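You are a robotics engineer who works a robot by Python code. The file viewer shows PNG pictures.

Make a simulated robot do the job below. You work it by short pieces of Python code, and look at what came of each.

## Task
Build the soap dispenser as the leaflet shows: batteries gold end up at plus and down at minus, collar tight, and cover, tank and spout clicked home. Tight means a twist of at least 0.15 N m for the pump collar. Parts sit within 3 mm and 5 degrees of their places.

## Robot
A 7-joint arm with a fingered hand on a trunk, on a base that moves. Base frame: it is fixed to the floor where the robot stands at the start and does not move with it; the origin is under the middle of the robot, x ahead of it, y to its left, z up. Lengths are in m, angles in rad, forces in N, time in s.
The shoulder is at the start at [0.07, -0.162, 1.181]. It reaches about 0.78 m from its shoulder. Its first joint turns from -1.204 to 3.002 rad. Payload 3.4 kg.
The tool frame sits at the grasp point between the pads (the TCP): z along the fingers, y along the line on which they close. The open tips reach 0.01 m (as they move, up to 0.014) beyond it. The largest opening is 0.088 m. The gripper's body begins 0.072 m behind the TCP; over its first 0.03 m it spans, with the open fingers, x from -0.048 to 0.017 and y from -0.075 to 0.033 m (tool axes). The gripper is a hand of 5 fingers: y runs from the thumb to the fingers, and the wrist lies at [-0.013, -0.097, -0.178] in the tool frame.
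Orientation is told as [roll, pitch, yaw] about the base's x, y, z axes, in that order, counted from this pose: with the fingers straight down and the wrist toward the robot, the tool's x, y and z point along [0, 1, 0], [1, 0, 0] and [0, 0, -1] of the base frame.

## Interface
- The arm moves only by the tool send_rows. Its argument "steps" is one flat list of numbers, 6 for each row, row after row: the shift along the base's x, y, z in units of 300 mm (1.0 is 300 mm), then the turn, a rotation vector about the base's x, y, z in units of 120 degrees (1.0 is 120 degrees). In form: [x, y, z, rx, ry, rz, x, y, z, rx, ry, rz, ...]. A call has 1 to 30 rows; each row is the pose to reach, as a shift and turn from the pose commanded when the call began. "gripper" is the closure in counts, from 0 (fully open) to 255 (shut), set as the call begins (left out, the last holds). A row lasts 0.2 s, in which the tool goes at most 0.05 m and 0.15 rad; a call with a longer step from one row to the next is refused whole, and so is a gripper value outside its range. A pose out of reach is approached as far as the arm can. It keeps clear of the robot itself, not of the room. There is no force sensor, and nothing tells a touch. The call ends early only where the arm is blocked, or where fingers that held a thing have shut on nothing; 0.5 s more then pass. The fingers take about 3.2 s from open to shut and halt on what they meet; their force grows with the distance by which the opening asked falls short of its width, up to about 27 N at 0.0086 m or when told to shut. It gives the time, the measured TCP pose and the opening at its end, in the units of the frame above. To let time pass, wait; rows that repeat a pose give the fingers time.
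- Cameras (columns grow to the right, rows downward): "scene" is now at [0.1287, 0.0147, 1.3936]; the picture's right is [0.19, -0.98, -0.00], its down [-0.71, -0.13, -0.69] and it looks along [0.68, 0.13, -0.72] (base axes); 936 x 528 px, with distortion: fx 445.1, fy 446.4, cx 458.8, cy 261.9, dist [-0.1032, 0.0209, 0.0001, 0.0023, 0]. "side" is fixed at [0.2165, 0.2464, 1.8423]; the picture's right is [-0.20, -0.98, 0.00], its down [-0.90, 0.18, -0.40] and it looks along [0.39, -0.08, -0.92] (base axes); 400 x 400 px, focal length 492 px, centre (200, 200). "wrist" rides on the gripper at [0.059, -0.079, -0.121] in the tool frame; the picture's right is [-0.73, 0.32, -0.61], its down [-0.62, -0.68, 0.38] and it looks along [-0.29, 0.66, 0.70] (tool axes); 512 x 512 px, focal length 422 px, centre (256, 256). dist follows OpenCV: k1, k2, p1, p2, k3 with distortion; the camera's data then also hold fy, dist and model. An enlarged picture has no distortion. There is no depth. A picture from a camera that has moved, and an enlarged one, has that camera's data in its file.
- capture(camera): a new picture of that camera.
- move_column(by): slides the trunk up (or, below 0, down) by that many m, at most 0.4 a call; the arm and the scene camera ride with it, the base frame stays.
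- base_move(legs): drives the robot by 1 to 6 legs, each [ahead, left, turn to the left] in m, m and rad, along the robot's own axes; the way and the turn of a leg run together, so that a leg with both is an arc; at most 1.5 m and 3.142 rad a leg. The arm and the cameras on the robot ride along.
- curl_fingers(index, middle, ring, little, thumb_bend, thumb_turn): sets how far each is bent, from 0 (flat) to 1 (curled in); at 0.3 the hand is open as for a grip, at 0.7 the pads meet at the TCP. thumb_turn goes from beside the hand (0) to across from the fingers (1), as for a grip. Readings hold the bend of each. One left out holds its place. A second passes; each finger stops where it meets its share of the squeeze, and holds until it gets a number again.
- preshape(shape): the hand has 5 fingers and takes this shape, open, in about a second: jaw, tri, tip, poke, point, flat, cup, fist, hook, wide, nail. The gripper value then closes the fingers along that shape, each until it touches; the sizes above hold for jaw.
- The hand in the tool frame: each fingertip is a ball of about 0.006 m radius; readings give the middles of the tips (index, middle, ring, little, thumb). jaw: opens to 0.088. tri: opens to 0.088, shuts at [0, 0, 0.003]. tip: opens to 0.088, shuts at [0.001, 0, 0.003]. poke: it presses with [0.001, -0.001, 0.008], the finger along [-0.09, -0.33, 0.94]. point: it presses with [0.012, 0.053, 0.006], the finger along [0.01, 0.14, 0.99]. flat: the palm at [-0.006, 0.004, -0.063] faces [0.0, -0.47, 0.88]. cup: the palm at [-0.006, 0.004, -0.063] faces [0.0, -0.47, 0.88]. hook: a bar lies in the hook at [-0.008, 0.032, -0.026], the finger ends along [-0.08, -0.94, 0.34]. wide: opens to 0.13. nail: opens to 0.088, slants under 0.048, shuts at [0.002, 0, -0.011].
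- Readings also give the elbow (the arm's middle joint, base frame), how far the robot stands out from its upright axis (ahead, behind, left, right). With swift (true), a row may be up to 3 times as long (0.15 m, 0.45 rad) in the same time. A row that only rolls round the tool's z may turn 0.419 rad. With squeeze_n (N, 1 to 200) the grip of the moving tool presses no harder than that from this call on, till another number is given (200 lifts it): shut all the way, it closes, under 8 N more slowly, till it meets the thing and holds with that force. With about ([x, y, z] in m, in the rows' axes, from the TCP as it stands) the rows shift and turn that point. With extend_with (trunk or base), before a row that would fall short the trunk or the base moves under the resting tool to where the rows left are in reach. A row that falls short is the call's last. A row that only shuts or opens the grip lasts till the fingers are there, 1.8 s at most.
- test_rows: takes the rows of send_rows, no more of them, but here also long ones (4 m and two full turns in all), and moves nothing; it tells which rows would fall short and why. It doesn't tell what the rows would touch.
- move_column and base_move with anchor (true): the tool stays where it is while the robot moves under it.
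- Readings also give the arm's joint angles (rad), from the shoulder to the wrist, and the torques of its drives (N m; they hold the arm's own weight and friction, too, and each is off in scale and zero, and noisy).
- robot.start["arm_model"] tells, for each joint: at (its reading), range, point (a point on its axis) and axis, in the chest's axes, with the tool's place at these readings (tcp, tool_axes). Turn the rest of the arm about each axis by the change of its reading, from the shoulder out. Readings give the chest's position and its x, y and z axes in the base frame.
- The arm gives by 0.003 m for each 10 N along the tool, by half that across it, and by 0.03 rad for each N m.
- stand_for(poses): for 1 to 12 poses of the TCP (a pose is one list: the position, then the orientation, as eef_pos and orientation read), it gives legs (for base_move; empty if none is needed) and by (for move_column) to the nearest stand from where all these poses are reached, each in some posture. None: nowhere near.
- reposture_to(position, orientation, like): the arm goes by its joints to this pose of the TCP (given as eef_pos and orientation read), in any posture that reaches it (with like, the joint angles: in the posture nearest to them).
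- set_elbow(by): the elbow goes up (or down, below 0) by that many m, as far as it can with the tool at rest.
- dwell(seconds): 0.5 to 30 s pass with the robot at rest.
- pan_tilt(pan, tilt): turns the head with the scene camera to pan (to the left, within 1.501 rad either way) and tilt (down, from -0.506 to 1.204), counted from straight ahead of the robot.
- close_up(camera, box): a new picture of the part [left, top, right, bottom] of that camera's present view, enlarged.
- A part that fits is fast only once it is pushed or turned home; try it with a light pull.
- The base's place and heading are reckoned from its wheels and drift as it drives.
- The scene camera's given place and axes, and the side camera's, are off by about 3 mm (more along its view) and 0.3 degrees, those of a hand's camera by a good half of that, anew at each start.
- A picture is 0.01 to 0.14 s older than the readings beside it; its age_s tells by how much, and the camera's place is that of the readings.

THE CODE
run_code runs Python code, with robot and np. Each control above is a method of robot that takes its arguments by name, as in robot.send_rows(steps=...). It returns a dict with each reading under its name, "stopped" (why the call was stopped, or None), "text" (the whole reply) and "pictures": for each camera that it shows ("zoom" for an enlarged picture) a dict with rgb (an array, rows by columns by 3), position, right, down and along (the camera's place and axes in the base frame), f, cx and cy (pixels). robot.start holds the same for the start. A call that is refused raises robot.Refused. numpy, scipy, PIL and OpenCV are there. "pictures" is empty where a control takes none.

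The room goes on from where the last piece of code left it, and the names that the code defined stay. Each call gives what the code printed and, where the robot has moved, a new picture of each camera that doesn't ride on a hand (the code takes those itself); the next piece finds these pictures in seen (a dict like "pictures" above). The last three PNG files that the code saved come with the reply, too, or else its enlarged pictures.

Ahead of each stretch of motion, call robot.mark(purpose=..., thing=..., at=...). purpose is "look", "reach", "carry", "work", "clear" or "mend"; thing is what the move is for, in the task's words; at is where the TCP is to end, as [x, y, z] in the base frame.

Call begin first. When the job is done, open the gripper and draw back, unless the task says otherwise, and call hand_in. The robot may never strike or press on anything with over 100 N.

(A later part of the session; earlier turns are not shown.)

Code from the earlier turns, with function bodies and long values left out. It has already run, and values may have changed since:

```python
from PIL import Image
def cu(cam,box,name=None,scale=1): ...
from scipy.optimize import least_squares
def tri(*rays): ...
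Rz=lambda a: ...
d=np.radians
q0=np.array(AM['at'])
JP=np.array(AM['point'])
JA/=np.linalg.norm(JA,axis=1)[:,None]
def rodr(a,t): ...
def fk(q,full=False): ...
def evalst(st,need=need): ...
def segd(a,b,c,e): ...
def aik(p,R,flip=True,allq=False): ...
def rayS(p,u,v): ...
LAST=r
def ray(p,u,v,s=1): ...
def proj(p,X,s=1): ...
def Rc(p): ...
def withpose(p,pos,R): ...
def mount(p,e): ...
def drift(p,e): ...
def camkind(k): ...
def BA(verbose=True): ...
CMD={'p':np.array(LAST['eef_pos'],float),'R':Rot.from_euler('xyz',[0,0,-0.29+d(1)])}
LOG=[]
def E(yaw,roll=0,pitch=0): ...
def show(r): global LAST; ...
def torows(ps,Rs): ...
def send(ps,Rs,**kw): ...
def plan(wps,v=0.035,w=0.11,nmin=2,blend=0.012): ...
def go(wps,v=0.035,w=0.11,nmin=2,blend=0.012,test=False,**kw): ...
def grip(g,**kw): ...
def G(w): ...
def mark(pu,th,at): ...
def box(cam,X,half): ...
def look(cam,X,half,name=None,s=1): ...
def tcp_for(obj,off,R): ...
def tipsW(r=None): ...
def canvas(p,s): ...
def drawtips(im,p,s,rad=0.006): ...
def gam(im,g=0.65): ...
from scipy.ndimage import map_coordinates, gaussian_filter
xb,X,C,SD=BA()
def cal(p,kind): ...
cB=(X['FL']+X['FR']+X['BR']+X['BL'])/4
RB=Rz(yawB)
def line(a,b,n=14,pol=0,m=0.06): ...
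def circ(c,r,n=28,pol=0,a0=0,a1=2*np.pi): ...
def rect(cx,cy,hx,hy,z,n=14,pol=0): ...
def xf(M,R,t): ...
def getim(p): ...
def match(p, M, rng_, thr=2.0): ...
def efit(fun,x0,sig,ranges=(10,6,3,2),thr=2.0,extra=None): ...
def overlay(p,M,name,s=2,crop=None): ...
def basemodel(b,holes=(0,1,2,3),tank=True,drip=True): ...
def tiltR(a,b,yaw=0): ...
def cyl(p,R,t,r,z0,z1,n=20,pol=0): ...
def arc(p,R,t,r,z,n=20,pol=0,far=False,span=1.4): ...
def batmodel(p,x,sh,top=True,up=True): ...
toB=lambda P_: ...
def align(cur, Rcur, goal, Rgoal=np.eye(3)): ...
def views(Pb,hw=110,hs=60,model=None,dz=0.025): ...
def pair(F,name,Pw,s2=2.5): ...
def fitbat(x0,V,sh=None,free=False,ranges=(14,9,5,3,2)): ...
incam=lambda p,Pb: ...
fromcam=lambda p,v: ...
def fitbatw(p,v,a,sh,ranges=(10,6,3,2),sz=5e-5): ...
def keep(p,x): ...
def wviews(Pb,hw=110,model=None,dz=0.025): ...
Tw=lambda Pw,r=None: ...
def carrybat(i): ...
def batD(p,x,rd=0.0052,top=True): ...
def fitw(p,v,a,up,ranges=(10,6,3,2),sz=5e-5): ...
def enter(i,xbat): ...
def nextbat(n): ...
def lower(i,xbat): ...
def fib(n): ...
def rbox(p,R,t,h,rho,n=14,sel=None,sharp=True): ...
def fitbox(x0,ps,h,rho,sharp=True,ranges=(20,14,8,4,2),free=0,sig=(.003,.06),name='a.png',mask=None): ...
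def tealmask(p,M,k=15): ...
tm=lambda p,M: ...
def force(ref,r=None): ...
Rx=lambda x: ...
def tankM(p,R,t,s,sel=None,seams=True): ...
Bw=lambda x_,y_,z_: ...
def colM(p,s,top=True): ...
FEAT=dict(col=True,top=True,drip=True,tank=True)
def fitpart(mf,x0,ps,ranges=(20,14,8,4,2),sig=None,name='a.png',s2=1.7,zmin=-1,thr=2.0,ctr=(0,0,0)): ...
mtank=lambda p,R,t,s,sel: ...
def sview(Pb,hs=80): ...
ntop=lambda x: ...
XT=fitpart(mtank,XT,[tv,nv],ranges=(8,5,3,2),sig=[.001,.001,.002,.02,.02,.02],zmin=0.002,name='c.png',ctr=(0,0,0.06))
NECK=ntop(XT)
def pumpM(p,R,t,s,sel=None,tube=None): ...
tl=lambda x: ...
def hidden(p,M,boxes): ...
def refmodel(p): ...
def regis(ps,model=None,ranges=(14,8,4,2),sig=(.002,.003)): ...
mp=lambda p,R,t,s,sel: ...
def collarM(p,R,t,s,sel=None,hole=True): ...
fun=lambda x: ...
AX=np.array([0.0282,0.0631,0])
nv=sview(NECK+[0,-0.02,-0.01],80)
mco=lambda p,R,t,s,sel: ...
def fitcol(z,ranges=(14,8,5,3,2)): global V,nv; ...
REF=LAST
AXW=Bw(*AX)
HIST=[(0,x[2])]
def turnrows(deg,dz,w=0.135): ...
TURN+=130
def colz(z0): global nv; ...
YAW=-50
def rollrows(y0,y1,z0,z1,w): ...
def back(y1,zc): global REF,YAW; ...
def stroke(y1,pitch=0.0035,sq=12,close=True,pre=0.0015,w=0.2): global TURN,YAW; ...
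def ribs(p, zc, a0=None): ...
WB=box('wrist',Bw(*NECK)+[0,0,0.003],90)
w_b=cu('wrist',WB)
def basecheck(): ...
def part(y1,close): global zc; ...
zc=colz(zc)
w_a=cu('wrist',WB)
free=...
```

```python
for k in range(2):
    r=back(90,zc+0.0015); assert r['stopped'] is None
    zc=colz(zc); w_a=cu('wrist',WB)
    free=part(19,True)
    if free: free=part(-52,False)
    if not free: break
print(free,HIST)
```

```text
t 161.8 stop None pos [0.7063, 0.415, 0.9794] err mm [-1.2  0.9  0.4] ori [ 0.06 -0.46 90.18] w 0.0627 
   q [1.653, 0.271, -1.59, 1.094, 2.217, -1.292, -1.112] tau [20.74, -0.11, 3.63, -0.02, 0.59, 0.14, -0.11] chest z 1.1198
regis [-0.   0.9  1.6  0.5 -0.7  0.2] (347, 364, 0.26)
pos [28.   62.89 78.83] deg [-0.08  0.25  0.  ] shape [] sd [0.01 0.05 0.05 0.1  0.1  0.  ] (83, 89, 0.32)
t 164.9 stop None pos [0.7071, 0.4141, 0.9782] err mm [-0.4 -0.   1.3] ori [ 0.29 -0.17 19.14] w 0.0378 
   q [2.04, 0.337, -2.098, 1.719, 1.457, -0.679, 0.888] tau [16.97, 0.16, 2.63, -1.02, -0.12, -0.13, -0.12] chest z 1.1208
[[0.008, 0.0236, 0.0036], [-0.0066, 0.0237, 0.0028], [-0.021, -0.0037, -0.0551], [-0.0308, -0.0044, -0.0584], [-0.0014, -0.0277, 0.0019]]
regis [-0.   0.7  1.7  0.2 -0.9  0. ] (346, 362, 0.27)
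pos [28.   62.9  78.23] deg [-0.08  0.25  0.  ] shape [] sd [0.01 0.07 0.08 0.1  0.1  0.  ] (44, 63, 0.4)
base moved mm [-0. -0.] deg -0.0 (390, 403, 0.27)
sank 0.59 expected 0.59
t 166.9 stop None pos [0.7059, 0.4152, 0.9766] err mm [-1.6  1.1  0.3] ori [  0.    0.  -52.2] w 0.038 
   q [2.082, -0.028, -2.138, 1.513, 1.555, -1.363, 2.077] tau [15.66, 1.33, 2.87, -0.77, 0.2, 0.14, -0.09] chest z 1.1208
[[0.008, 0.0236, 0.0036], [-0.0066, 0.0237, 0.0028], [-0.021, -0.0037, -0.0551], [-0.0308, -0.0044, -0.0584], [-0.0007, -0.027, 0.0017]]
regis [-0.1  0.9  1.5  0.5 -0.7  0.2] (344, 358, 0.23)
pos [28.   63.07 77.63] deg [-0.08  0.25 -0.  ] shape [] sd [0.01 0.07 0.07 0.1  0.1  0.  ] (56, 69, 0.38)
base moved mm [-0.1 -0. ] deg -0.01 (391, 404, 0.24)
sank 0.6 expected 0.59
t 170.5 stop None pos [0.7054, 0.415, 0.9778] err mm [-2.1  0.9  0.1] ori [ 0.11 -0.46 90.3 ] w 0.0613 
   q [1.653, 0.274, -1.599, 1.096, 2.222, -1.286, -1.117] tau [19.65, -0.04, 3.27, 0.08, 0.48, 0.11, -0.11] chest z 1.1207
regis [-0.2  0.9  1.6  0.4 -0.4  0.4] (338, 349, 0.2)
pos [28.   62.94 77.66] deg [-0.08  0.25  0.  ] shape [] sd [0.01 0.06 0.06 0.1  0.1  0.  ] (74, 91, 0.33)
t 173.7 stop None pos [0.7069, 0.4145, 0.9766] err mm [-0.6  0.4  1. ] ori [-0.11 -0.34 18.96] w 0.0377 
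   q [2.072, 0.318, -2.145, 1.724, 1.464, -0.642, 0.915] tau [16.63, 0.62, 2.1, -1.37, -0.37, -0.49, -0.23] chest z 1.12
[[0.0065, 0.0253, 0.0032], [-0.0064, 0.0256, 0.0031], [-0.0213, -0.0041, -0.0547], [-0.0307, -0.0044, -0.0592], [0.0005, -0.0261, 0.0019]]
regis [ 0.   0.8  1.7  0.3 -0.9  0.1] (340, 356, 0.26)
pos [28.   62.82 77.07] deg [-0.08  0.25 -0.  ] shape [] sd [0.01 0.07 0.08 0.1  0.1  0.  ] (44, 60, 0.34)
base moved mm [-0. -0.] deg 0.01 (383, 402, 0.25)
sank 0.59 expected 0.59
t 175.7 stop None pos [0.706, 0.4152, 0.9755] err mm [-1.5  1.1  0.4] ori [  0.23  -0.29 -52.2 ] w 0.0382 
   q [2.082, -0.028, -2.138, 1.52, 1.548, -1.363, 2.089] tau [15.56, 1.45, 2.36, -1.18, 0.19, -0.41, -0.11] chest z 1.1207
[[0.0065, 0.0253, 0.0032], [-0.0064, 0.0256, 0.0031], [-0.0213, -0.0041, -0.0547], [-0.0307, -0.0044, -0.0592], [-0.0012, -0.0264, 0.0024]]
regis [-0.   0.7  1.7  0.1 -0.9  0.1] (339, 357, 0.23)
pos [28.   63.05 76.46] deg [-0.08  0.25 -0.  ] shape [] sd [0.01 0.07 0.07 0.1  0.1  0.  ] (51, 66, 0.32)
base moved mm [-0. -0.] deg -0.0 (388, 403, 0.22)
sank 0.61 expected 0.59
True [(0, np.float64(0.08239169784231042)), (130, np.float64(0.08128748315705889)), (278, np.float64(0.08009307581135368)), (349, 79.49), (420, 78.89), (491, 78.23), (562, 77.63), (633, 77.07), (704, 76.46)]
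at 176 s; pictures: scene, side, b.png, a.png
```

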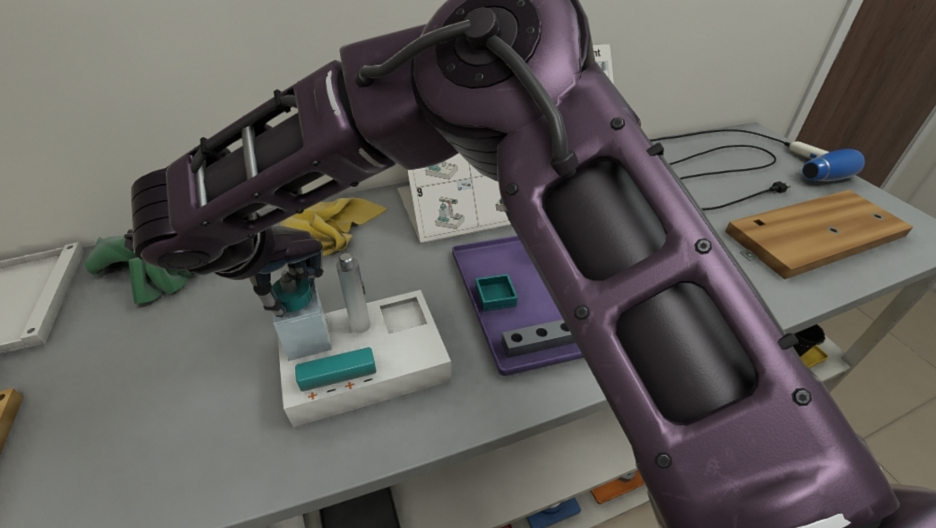

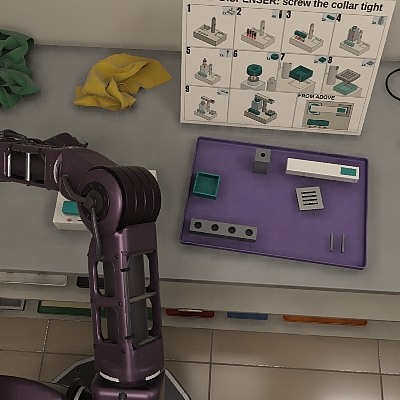

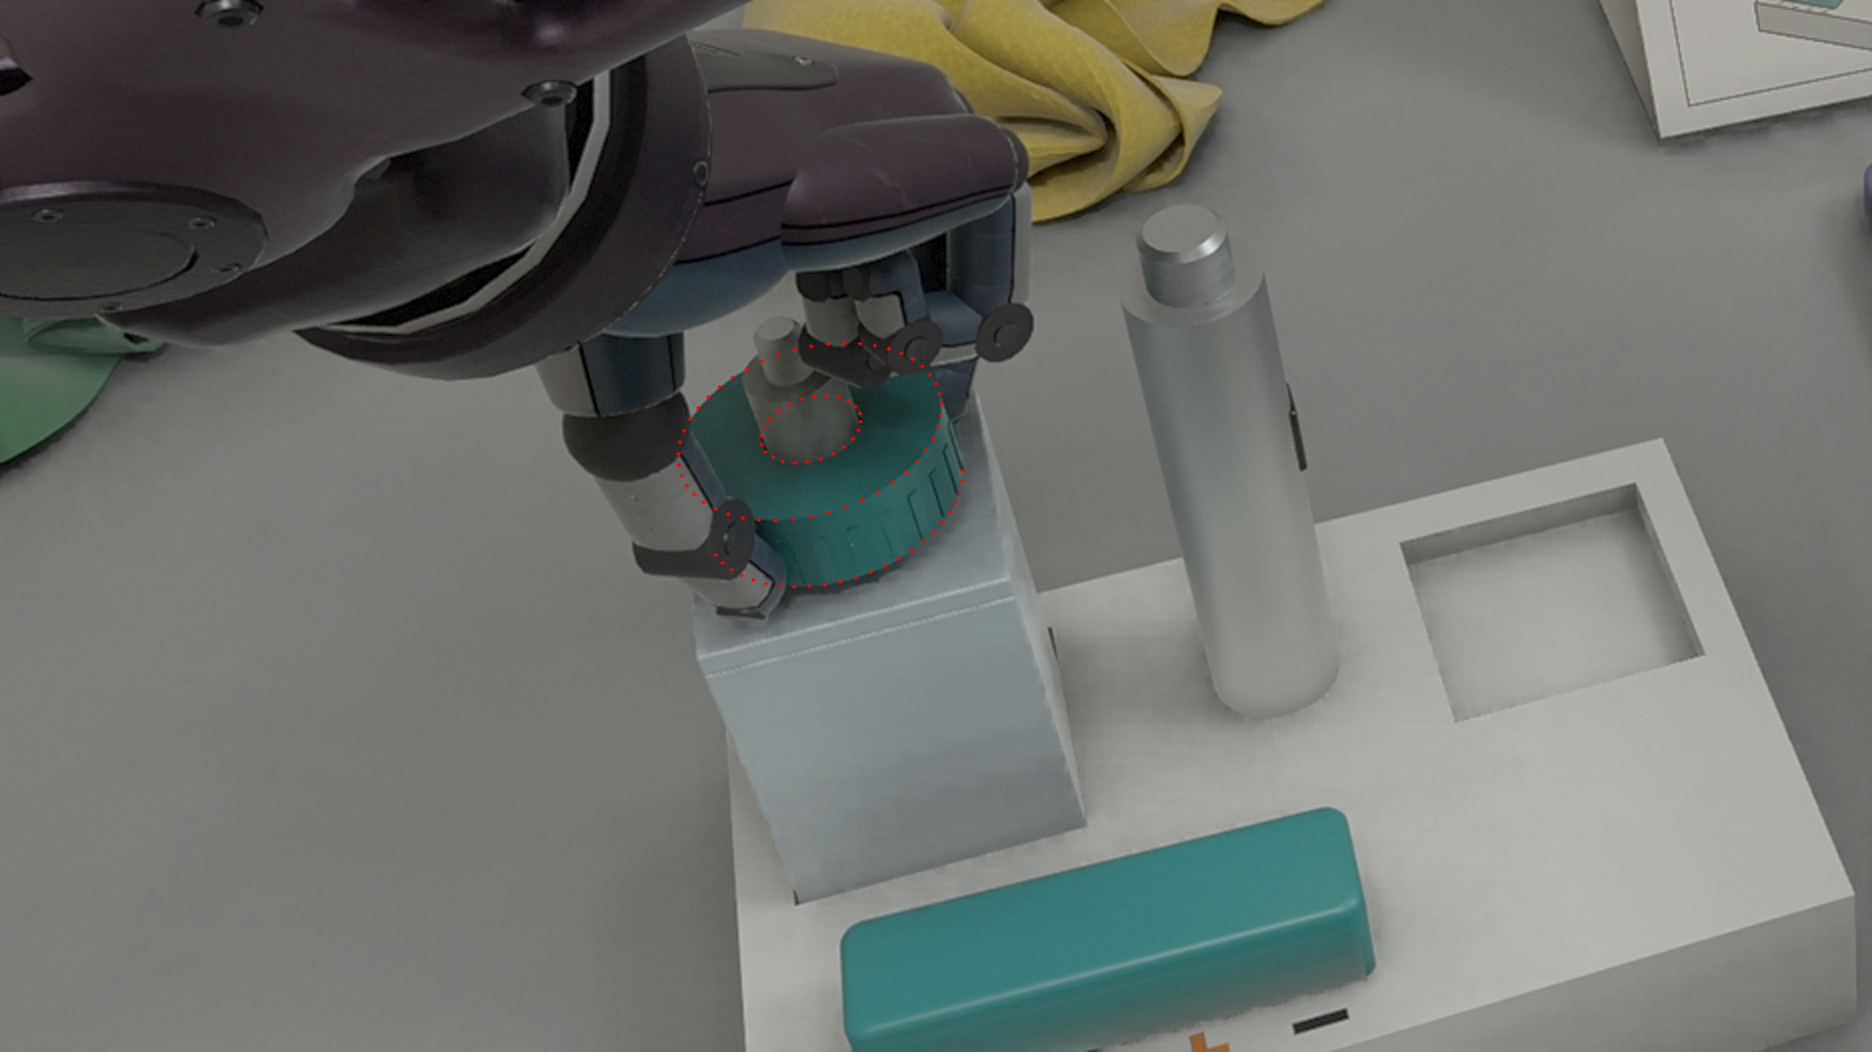

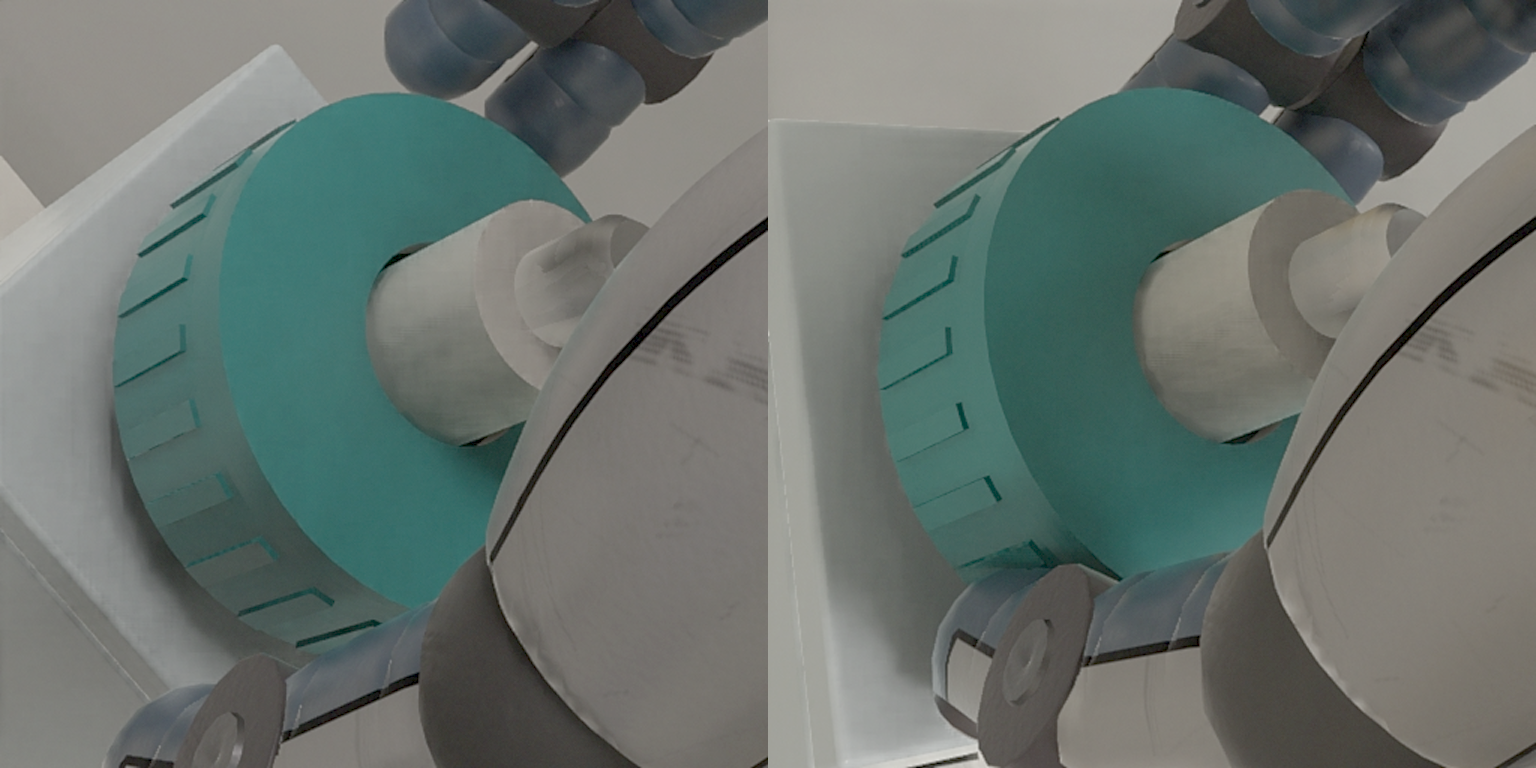

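```python
def part(y1,close,sq=12):
    global zc
    deg=YAW-y1; z0=zc
    r=stroke(y1,pitch=0.003,sq=sq,close=close,w=0.15); zc=colz(zc-0.0015*deg/360); HIST.append((TURN,round(float(zc)*1e3,2)))
    w_b=cu('wrist',WB); Image.fromarray(np.hstack([gam(canvas(w_a,1.5),0.5),gam(canvas(w_b,1.5),0.5)])).save('a.png')
    ok=basecheck(); print('sank',round((z0-zc)*1e3,2),'expected',round(3*deg/360,2))
    return r['stopped'] is None and ok and (z0-zc)>0.003*deg/360-0.00008
r=back(75,zc+0.002); assert r['stopped'] is None
zc=colz(zc); w_a=cu('wrist',WB)
free=part(35,True); print(free)
```

```text
t 179.1 stop None pos [0.7062, 0.4153, 0.9771] err mm [-1.3  1.2  0. ] ori [-0.11 -0.34 74.94] w 0.0612 
   q [1.674, 0.363, -1.623, 1.292, 2.103, -1.086, -0.778] tau [19.48, -0.32, 3.62, -0.15, 0.42, 0.37, -0.04] chest z 1.1212
regis [-0.2  1.   1.6  0.5 -0.2  0.3] (340, 353, 0.2)
pos [28.   62.88 76.48] deg [-0.08  0.25  0.  ] shape [] sd [0.01 0.05 0.06 0.1  0.1  0.  ] (73, 85, 0.3)
t 182.0 stop None pos [0.7058, 0.4153, 0.9757] err mm [-1.7  1.2  0.5] ori [ 0.23 -0.17 35.07] w 0.0364 
   q [1.932, 0.401, -1.976, 1.644, 1.676, -0.679, 0.36] tau [16.1, 0.31, 2.1, -0.63, -0.09, -0.45, -0.12] chest z 1.1209
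[[0.0077, 0.0235, 0.0037], [-0.0069, 0.0253, 0.0028], [-0.0199, -0.0041, -0.0547], [-0.0308, -0.006, -0.0589], [-0.0022, -0.0255, 0.0026]]
regis [-0.   0.8  1.6  0.3 -0.9  0. ] (336, 354, 0.24)
pos [28.   62.88 76.19] deg [-0.08  0.25  0.  ] shape [] sd [0.01 0.07 0.07 0.1  0.1  0.  ] (47, 61, 0.31)
base moved mm [-0.  -0.1] deg -0.0 (380, 395, 0.27)
sank 0.29 expected 0.33
True
at 182 s; pictures: scene, side, b.png, a.png
```

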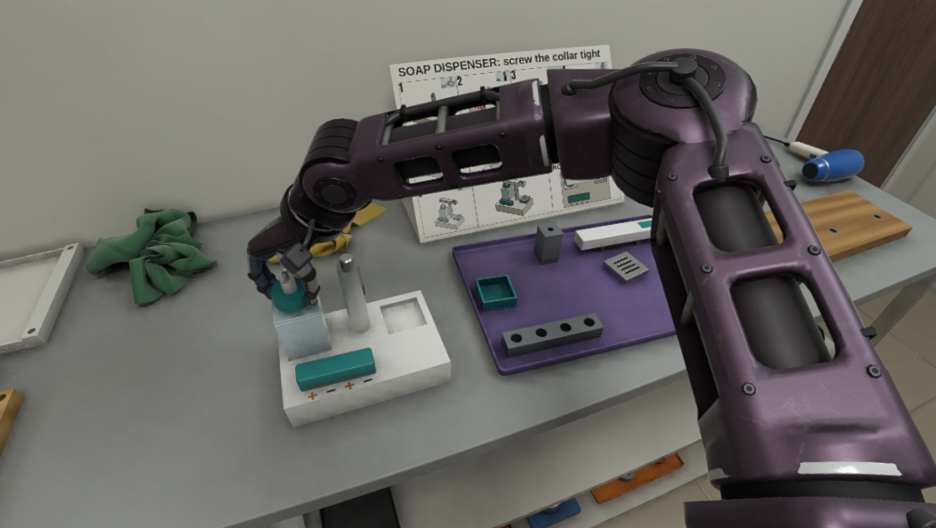

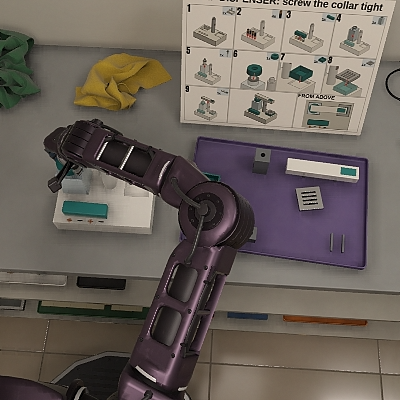

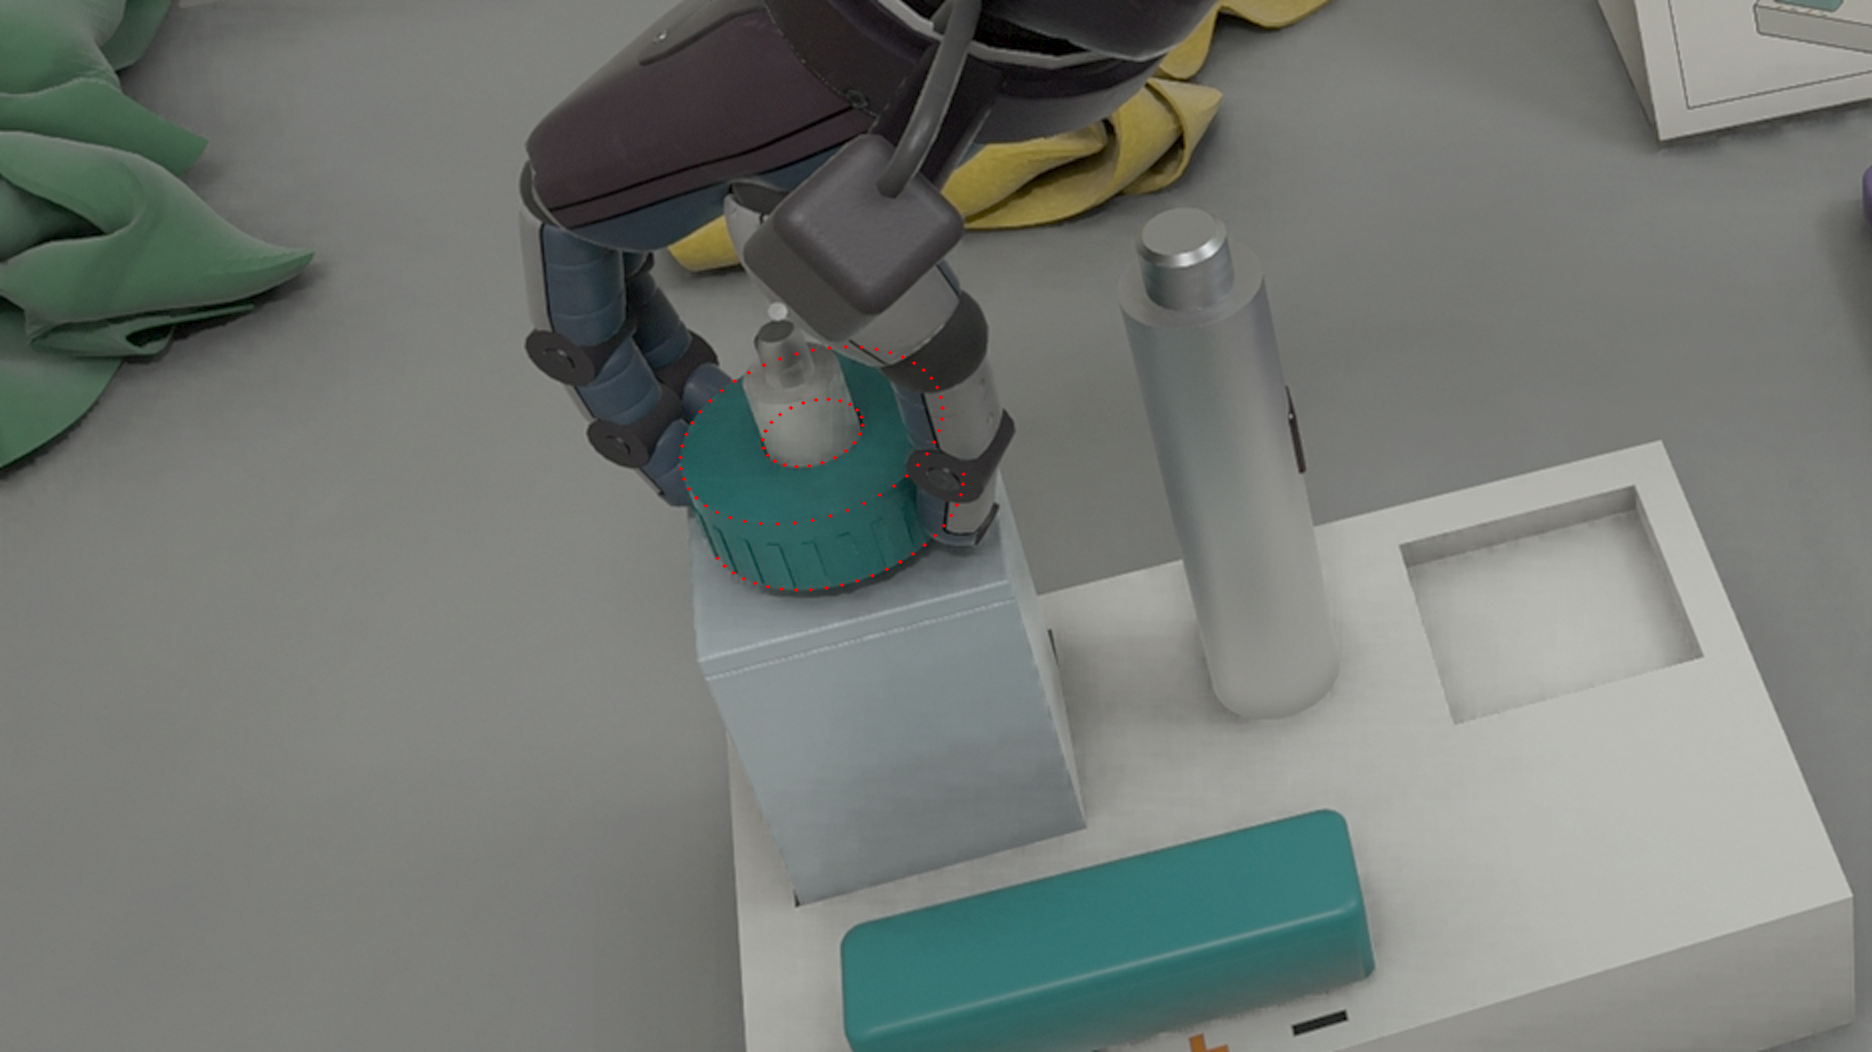

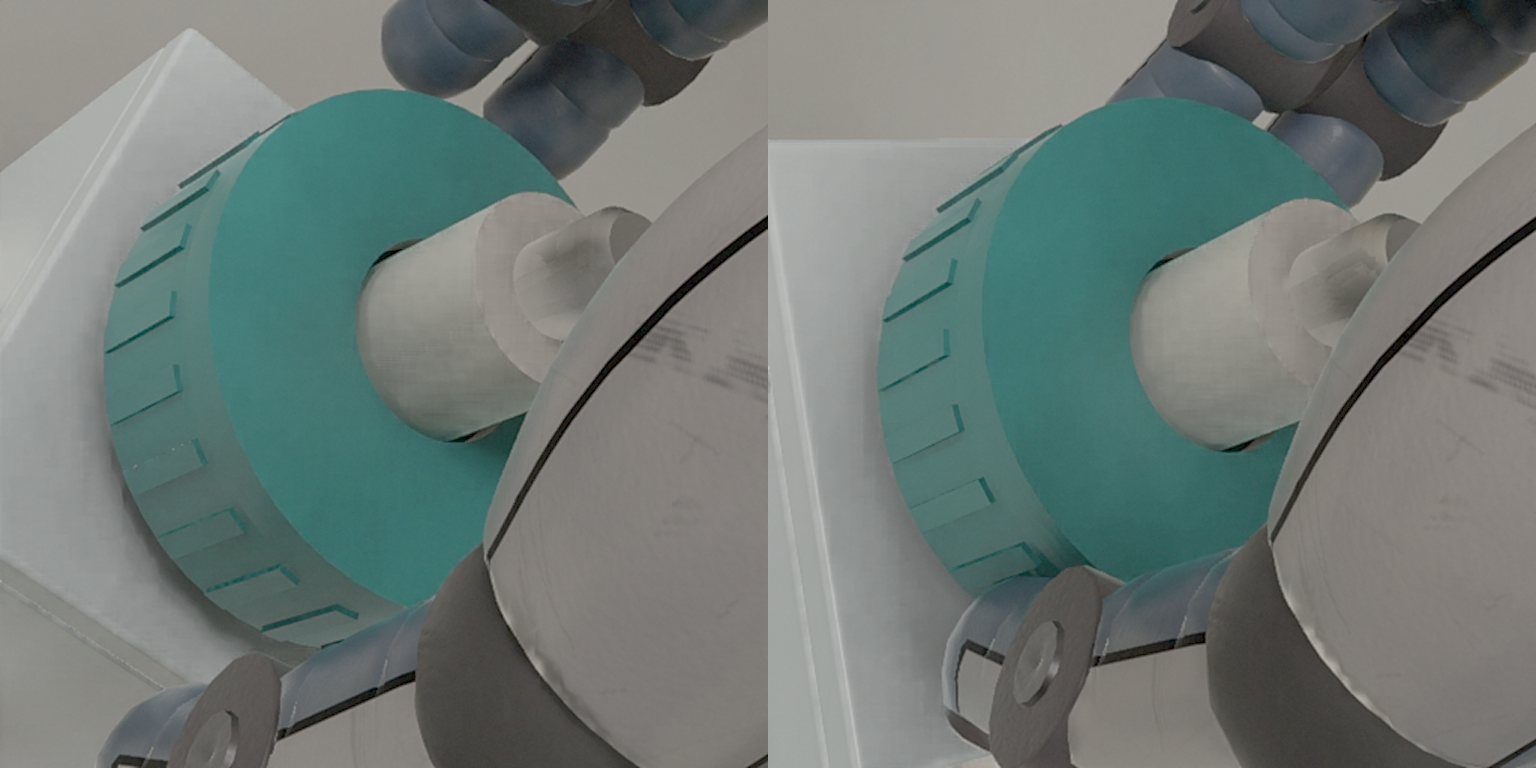

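```python
SB=box('scene',Bw(*NECK),28)
s_a=cu('scene',SB); w_a=cu('wrist',WB); REF=LAST
free=part(23,False); s_b=cu('scene',SB)
Image.fromarray(np.hstack([gam(canvas(s_a,1.5),0.5)[:,350:1050],gam(canvas(s_b,1.5),0.5)[:,350:1050]])).save('b.png')
```

```text
t 183.1 stop None pos [0.7058, 0.4157, 0.9755] err mm [-1.7  1.6  0.4] ori [ 0.17 -0.29 23.49] w 0.036 
   q [2.004, 0.36, -2.059, 1.705, 1.491, -0.674, 0.763] tau [16.13, 0.78, 1.54, -1.34, 0.03, -0.58, 0.16] chest z 1.1216
[[0.0077, 0.0235, 0.0037], [-0.0059, 0.025, 0.0023], [-0.021, -0.0045, -0.0546], [-0.0312, -0.0052, -0.0581], [-0.0025, -0.026, 0.0027]]
regis [ 0.   0.7  1.5  0.3 -0.9 -0. ] (342, 360, 0.28)
pos [28.   62.82 76.14] deg [-0.08  0.25  0.  ] shape [] sd [0.01 0.07 0.07 0.1  0.1  0.  ] (46, 57, 0.34)
base moved mm [ 0. -0.] deg -0.01 (387, 401, 0.27)
sank 0.05 expected 0.1
at 183 s; pictures: scene, side, a.png, b.png
```

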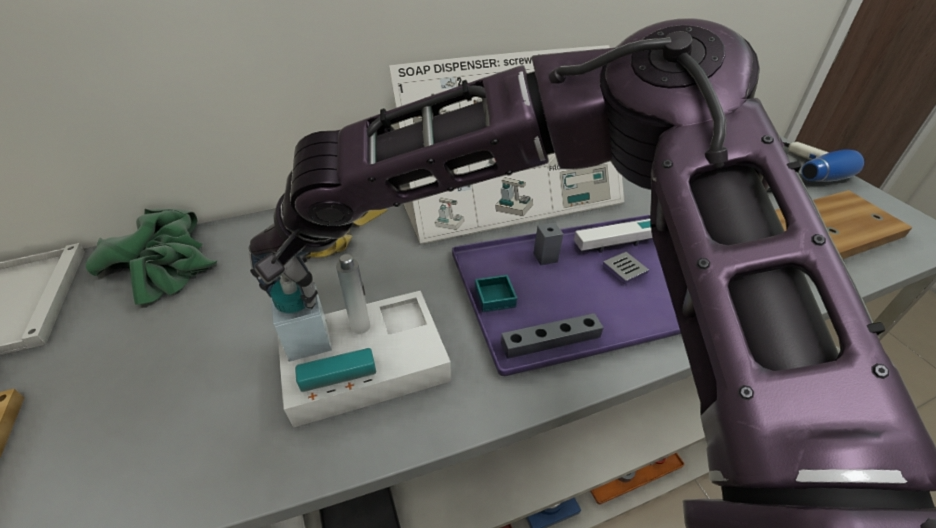

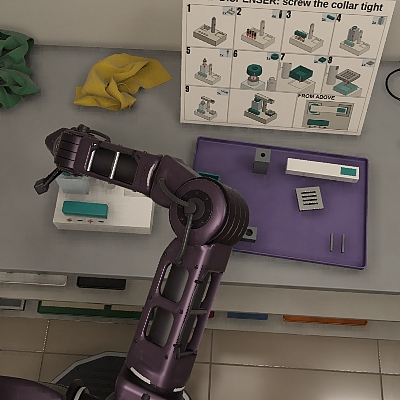

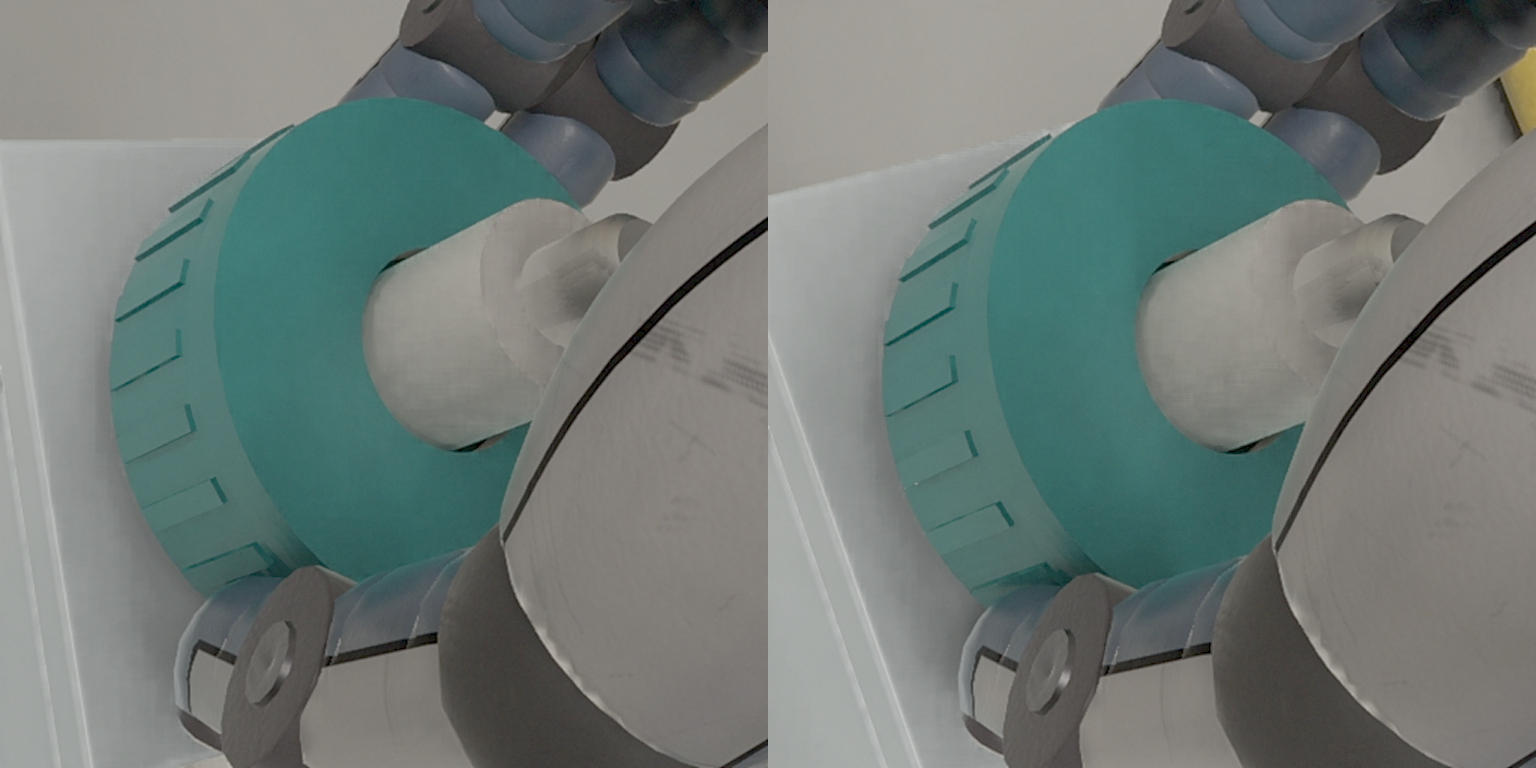

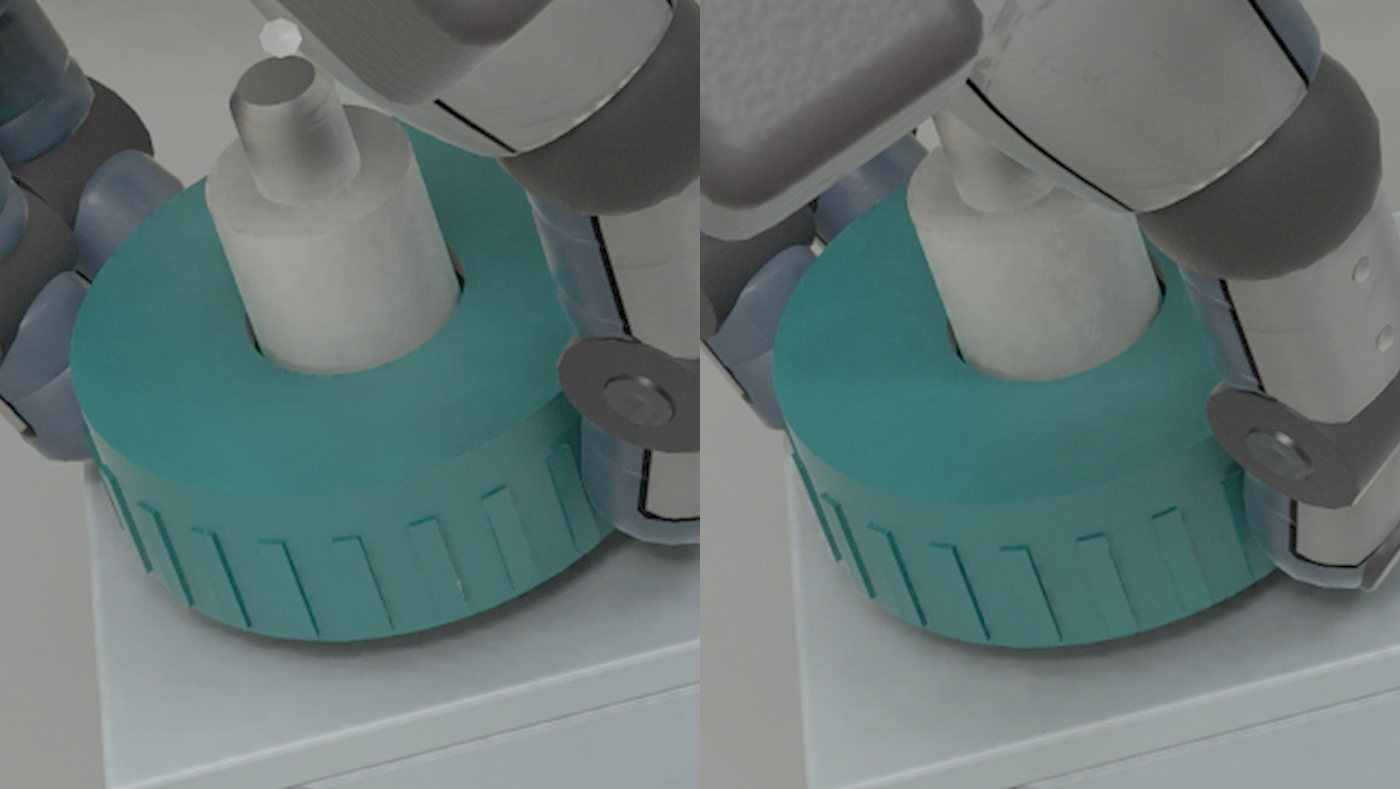

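```python
def frames(q):
    R=np.eye(3);t=np.zeros(3);pts=[];ax=[];Rs=[]
    for i in range(7):
        pts.append(R@JP[i]+t);ax.append(R@JA[i]); Ri=rodr(JA[i],q[i]-q0[i]); t=t+R@(JP[i]-Ri@JP[i]); R=R@Ri; Rs.append(R)
    return np.array(pts),np.array(ax),Rs
def Yg(q):
    pts,ax,Rs=frames(q); Y=np.zeros((7,21))
    for i in range(7):
        for j in range(i,7): Y[i,3*j:3*j+3]=np.cross([0,0,1.],ax[i])@Rs[j]
    return Y
busy=[25.9,41.2,55.0,56.5,84.3,85.6,86.8,101.0,103.5,104.1,105.0,121.2,128.0,136.7,140.8,148.8,156.6,158.4,164.9,166.9,173.7,175.7,182.0,183.1,99.0,99.8,101.9]
FREE=[l for l in LOG if min(abs(l['time']-b) for b in busy)>0.06]
Ys=np.array([Yg(np.array(l['joint angles'])) for l in FREE]); Ts=np.array([l['joint torques'] for l in FREE]); sn=np.array([.45,.4,.2,.2,.09,.09,.045])
sol=least_squares(lambda x:np.r_[(((Ys@x[:21])*(1+x[21:28])+x[28:]-Ts)/sn).ravel(),x[:21]/20,x[21:28]/0.05,x[28:]/(2*sn)],np.zeros(35)); GX=sol.x
print(len(FREE),'resid',((Ys@GX[:21])*(1+GX[21:28])+GX[28:]-Ts).std(0),'scale',GX[21:28])
def wrench(l):
    q=np.array(l['joint angles']); pp,RR,pts,ax=fk(q,True); J=np.r_[np.cross(ax,pp-pts).T,ax.T]
    dt=(np.array(l['joint torques'])-GX[28:])/(1+GX[21:28])-Yg(q)@GX[:21]
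    A=np.r_[J.T/sn[:,None],np.diag(1/np.array([30,30,30,.15,.15,2]))]; w=np.linalg.lstsq(A,np.r_[-dt/sn,np.zeros(6)],rcond=None)[0]
    return w,np.sqrt(np.diag(np.linalg.inv(A.T@A)))
for l in LOG:
    if l['time']>134 or min(abs(l['time']-b) for b in busy)<0.06: print(l['time'],np.round(wrench(l)[0],2))
print(wrench(LOG[-1])[1])
```

```text
48 resid [0.4979 0.3233 0.1622 0.1682 0.0658 0.0748 0.0367] scale [ 0.2168 -0.1483 -0.0457 -0.1697  0.0121  0.0351 -0.001 ]
25.9 [-0.25 -0.62  4.64  0.01 -0.2  -0.05]
41.2 [-0.74  0.21  3.87 -0.07 -0.03 -0.12]
55.0 [-1.17 -0.36  4.01 -0.   -0.18 -0.09]
56.5 [-0.04 -0.67  3.53  0.07  0.14  0.13]
84.3 [-0.25 -1.06  5.48 -0.13 -0.07 -0.14]
85.6 [ 0.54 -2.26 13.27  0.16 -0.43 -0.06]
86.8 [ 1.44  2.45 -2.74 -0.03 -0.   -0.13]
99.0 [-0.48  0.15 -0.54 -0.04 -0.   -0.09]
99.8 [ 0.07  0.73 -1.31 -0.09 -0.1  -0.12]
101.0 [ 1.76  0.48  1.78 -0.1   0.05 -0.07]
101.9 [ 0.67 -0.26 -0.34  0.01  0.1   0.06]
103.5 [ 1.03 -1.02  4.96  0.11 -0.23 -0.06]
104.1 [ 1.97 -2.09 11.29  0.11 -0.2   0.03]
105.0 [ 3.24  2.13 -6.81 -0.1   0.2  -0.04]
121.2 [-0.91  0.09  3.13 -0.09 -0.1  -0.03]
128.0 [-2.8   0.2   4.71  0.04  0.05  0.11]
135.1 [-0.39  0.34 -0.16 -0.04 -0.1  -0.07]
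136.7 [-0.43  0.19  3.96  0.    0.03 -0.02]
140.8 [-0.49 -1.3   4.57 -0.05 -0.07  0.09]
144.2 [-0.4  -0.4   0.06  0.1  -0.02 -0.01]
148.8 [ 0.08 -0.37  2.1   0.05 -0.08  0.14]
153.1 [-0.85 -0.67  0.37  0.05 -0.09 -0.07]
156.6 [ 0.98 -0.17  1.1   0.08  0.11  0.09]
158.4 [-0.82 -1.31  0.95 -0.07 -0.02 -0.01]
161.8 [-0.24 -0.21 -1.29  0.09 -0.02 -0.09]
164.9 [1.28 1.58 0.25 0.12 0.01 0.07]
166.9 [ 2.57 -1.65  1.39 -0.12 -0.06  0.  ]
170.5 [-0.03 -0.28  0.2   0.06 -0.01 -0.07]
173.7 [0.51 2.88 0.39 0.19 0.07 0.05]
175.7 [ 2.29 -0.23  0.6   0.02 -0.16  0.14]
179.1 [-0.27 -0.72  0.04  0.07 -0.06  0.  ]
182.0 [1.53 2.74 2.1  0.14 0.   0.09]
183.1 [ 0.39  2.7   2.41  0.08 -0.04  0.45]
[0.7645 0.8133 0.7302 0.121  0.1317 0.0954]
at 183 s; pictures: none, as the robot has not moved
```

```python
ZC=zc
def dripM(p,R,t,s,sel=None):
    h,H,hi=s
    M,S=rbox(p,R,t,np.array([h,h,H/2]),0.0003,16,sel=sel)
    return np.vstack([M,xf(rect(0,0,hi,hi,H,16),R,t)]),S
dc=np.mean([X[n] for n in('pFL','pFR','pBR','pBL')],0)
ps=[C['t_tray'],C['s_tank'],C['n_tray'],C['w2'],C['w1']]
x0=np.r_[dc[:2],0.8502,d(-23.8),0.026,0.019,0.023,np.zeros(15)]
sel=[dripM(p,Rz(x0[3]),x0[:3],x0[4:7])[1] for p in ps]
fun=lambda x:[(q,dripM(q,Rz(x[3]),x[:3],x[4:7],s)[0]) for q,s in zip([mount(p,np.r_[x[7+3*i:10+3*i],0,0,0]) for i,p in enumerate(ps)],sel)]
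xd,sd,st_=efit(fun,x0,[.002]*3+[.03]+[.001]*3+[.0004]*15,ranges=(6,4,3,2)); print(xd[:7]*1e3,np.degrees(xd[3]),st_); SDR=xd[4:7].copy()
print('pocket floor',toB(tri(ray(C['s_base2'],912,389,1.5),(X['dBL'],np.array([0,0,1.])))[0])*1e3)
p=CMD['p'].copy(); RD_=E(np.degrees(xd[3]),0,-0.7); tgt=np.r_[xd[:2],0.888]
ps,Rs=plan([p+[0,0,0.056],(Bw(0.02,-0.04,0.147),E(5)),(tgt+[0,0,0.07],RD_),tgt],v=0.03,blend=0.006)
print([np.round(toB(q)*1e3) for q in ps[:8]])
mark('clear','collar',p+[0,0,0.056]); r=grip(G(0.064))
mark('reach','drip tray',tgt); r=send(ps,Rs); print(r['fingertips'])
def relocate(mf,x0,hw=170,hs=55):
    wv=cal(look('wrist',x0[:3]+[0,0,0.012],hw),'w'); nv=cal(look('scene',x0[:3]+[0,0,0.02],hs),'n'); ps=(wv,nv)
    sel=[mf(p,Rz(x0[3]),x0[:3],None,None)[1] for p in ps]
    fun=lambda x:[(p,mf(p,Rz(x[4*i+3]),x[4*i:4*i+3],None,sel[i])[0]) for i,p in enumerate(ps)]
    xx,sd,st_=efit(fun,np.r_[x0[:4],x0[:4]],[.002,.002,.001,.03]*2,ranges=(12,8,5,3,2)); print(xx[:3]*1e3,xx[4:7]*1e3,np.degrees(xx[[3,7]]),st_,'in tool',Tw(xx[:3])*1e3,Tw(xx[4:7])*1e3)
    overlay(*fun(xx)[0],'a.png',2); overlay(*fun(xx)[1],'b.png',1.5); return xx
mdr=lambda p,R,t,s,sel:dripM(p,R,t,SDR,sel)
zc=colz(ZC); xx=relocate(mdr,xd)
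```

```text
[ 655.8001  142.1175  850.0059 -410.8098   25.958    19.2162   22.9337] -23.537667286275408 (938, 949, 0.27)
pocket floor [ 54.791  -38.4995  -8.399 ]
[array([28., 63., 97.]), array([ 28.,  63., 121.]), array([ 28.,  56., 144.]), array([ 25.,  26., 145.]), array([ 23.,  -4., 146.]), array([ 21., -34., 147.]), array([ 24., -62., 138.]), array([ 28., -89., 126.])]
t 184.4 stop None pos [0.7062, 0.4144, 0.9747] err mm [-1.3  0.3 -0.4] ori [ 0.    0.   22.92] w 0.0631 
   q [2.004, 0.356, -2.063, 1.705, 1.487, -0.681, 0.775] tau [18.05, -0.03, 3.22, -1.08, -0.12, 0.42, -0.08] chest z 1.1218
t 188.1 stop None pos [0.6552, 0.1417, 0.8883] err mm [-0.6 -0.4  0.3] ori [ -0.06  -0.63 -23.49] w 0.0631 
   q [1.838, 0.906, -2.142, 1.798, 0.965, -0.895, 1.312] tau [16.36, -0.91, 3.45, -0.06, -0.38, 0.12, -0.06] chest z 1.1211
[[0.0083, 0.0383, 0.0037], [-0.0074, 0.0385, 0.0035], [-0.0206, -0.0049, -0.0466], [-0.0299, -0.007, -0.0518], [0.0008, -0.0398, 0.0015]]
regis [-0.   0.8  1.6  0.3 -0.8  0.2] (342, 350, 0.22)
pos [28.   62.95 76.29] deg [-0.08  0.25 -0.  ] shape [] sd [0.01 0.06 0.06 0.1  0.1  0.  ] (70, 87, 0.33)
[657.4968 138.5288 845.0911] [655.8808 141.8378 850.1706] [-23.6844 -23.4885] (250, 289, 0.36) in tool [-1.9496  2.8951 43.2453] [ 0.4359  0.15   38.133 ]
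at 188 s; pictures: scene, side, a.png, b.png
```

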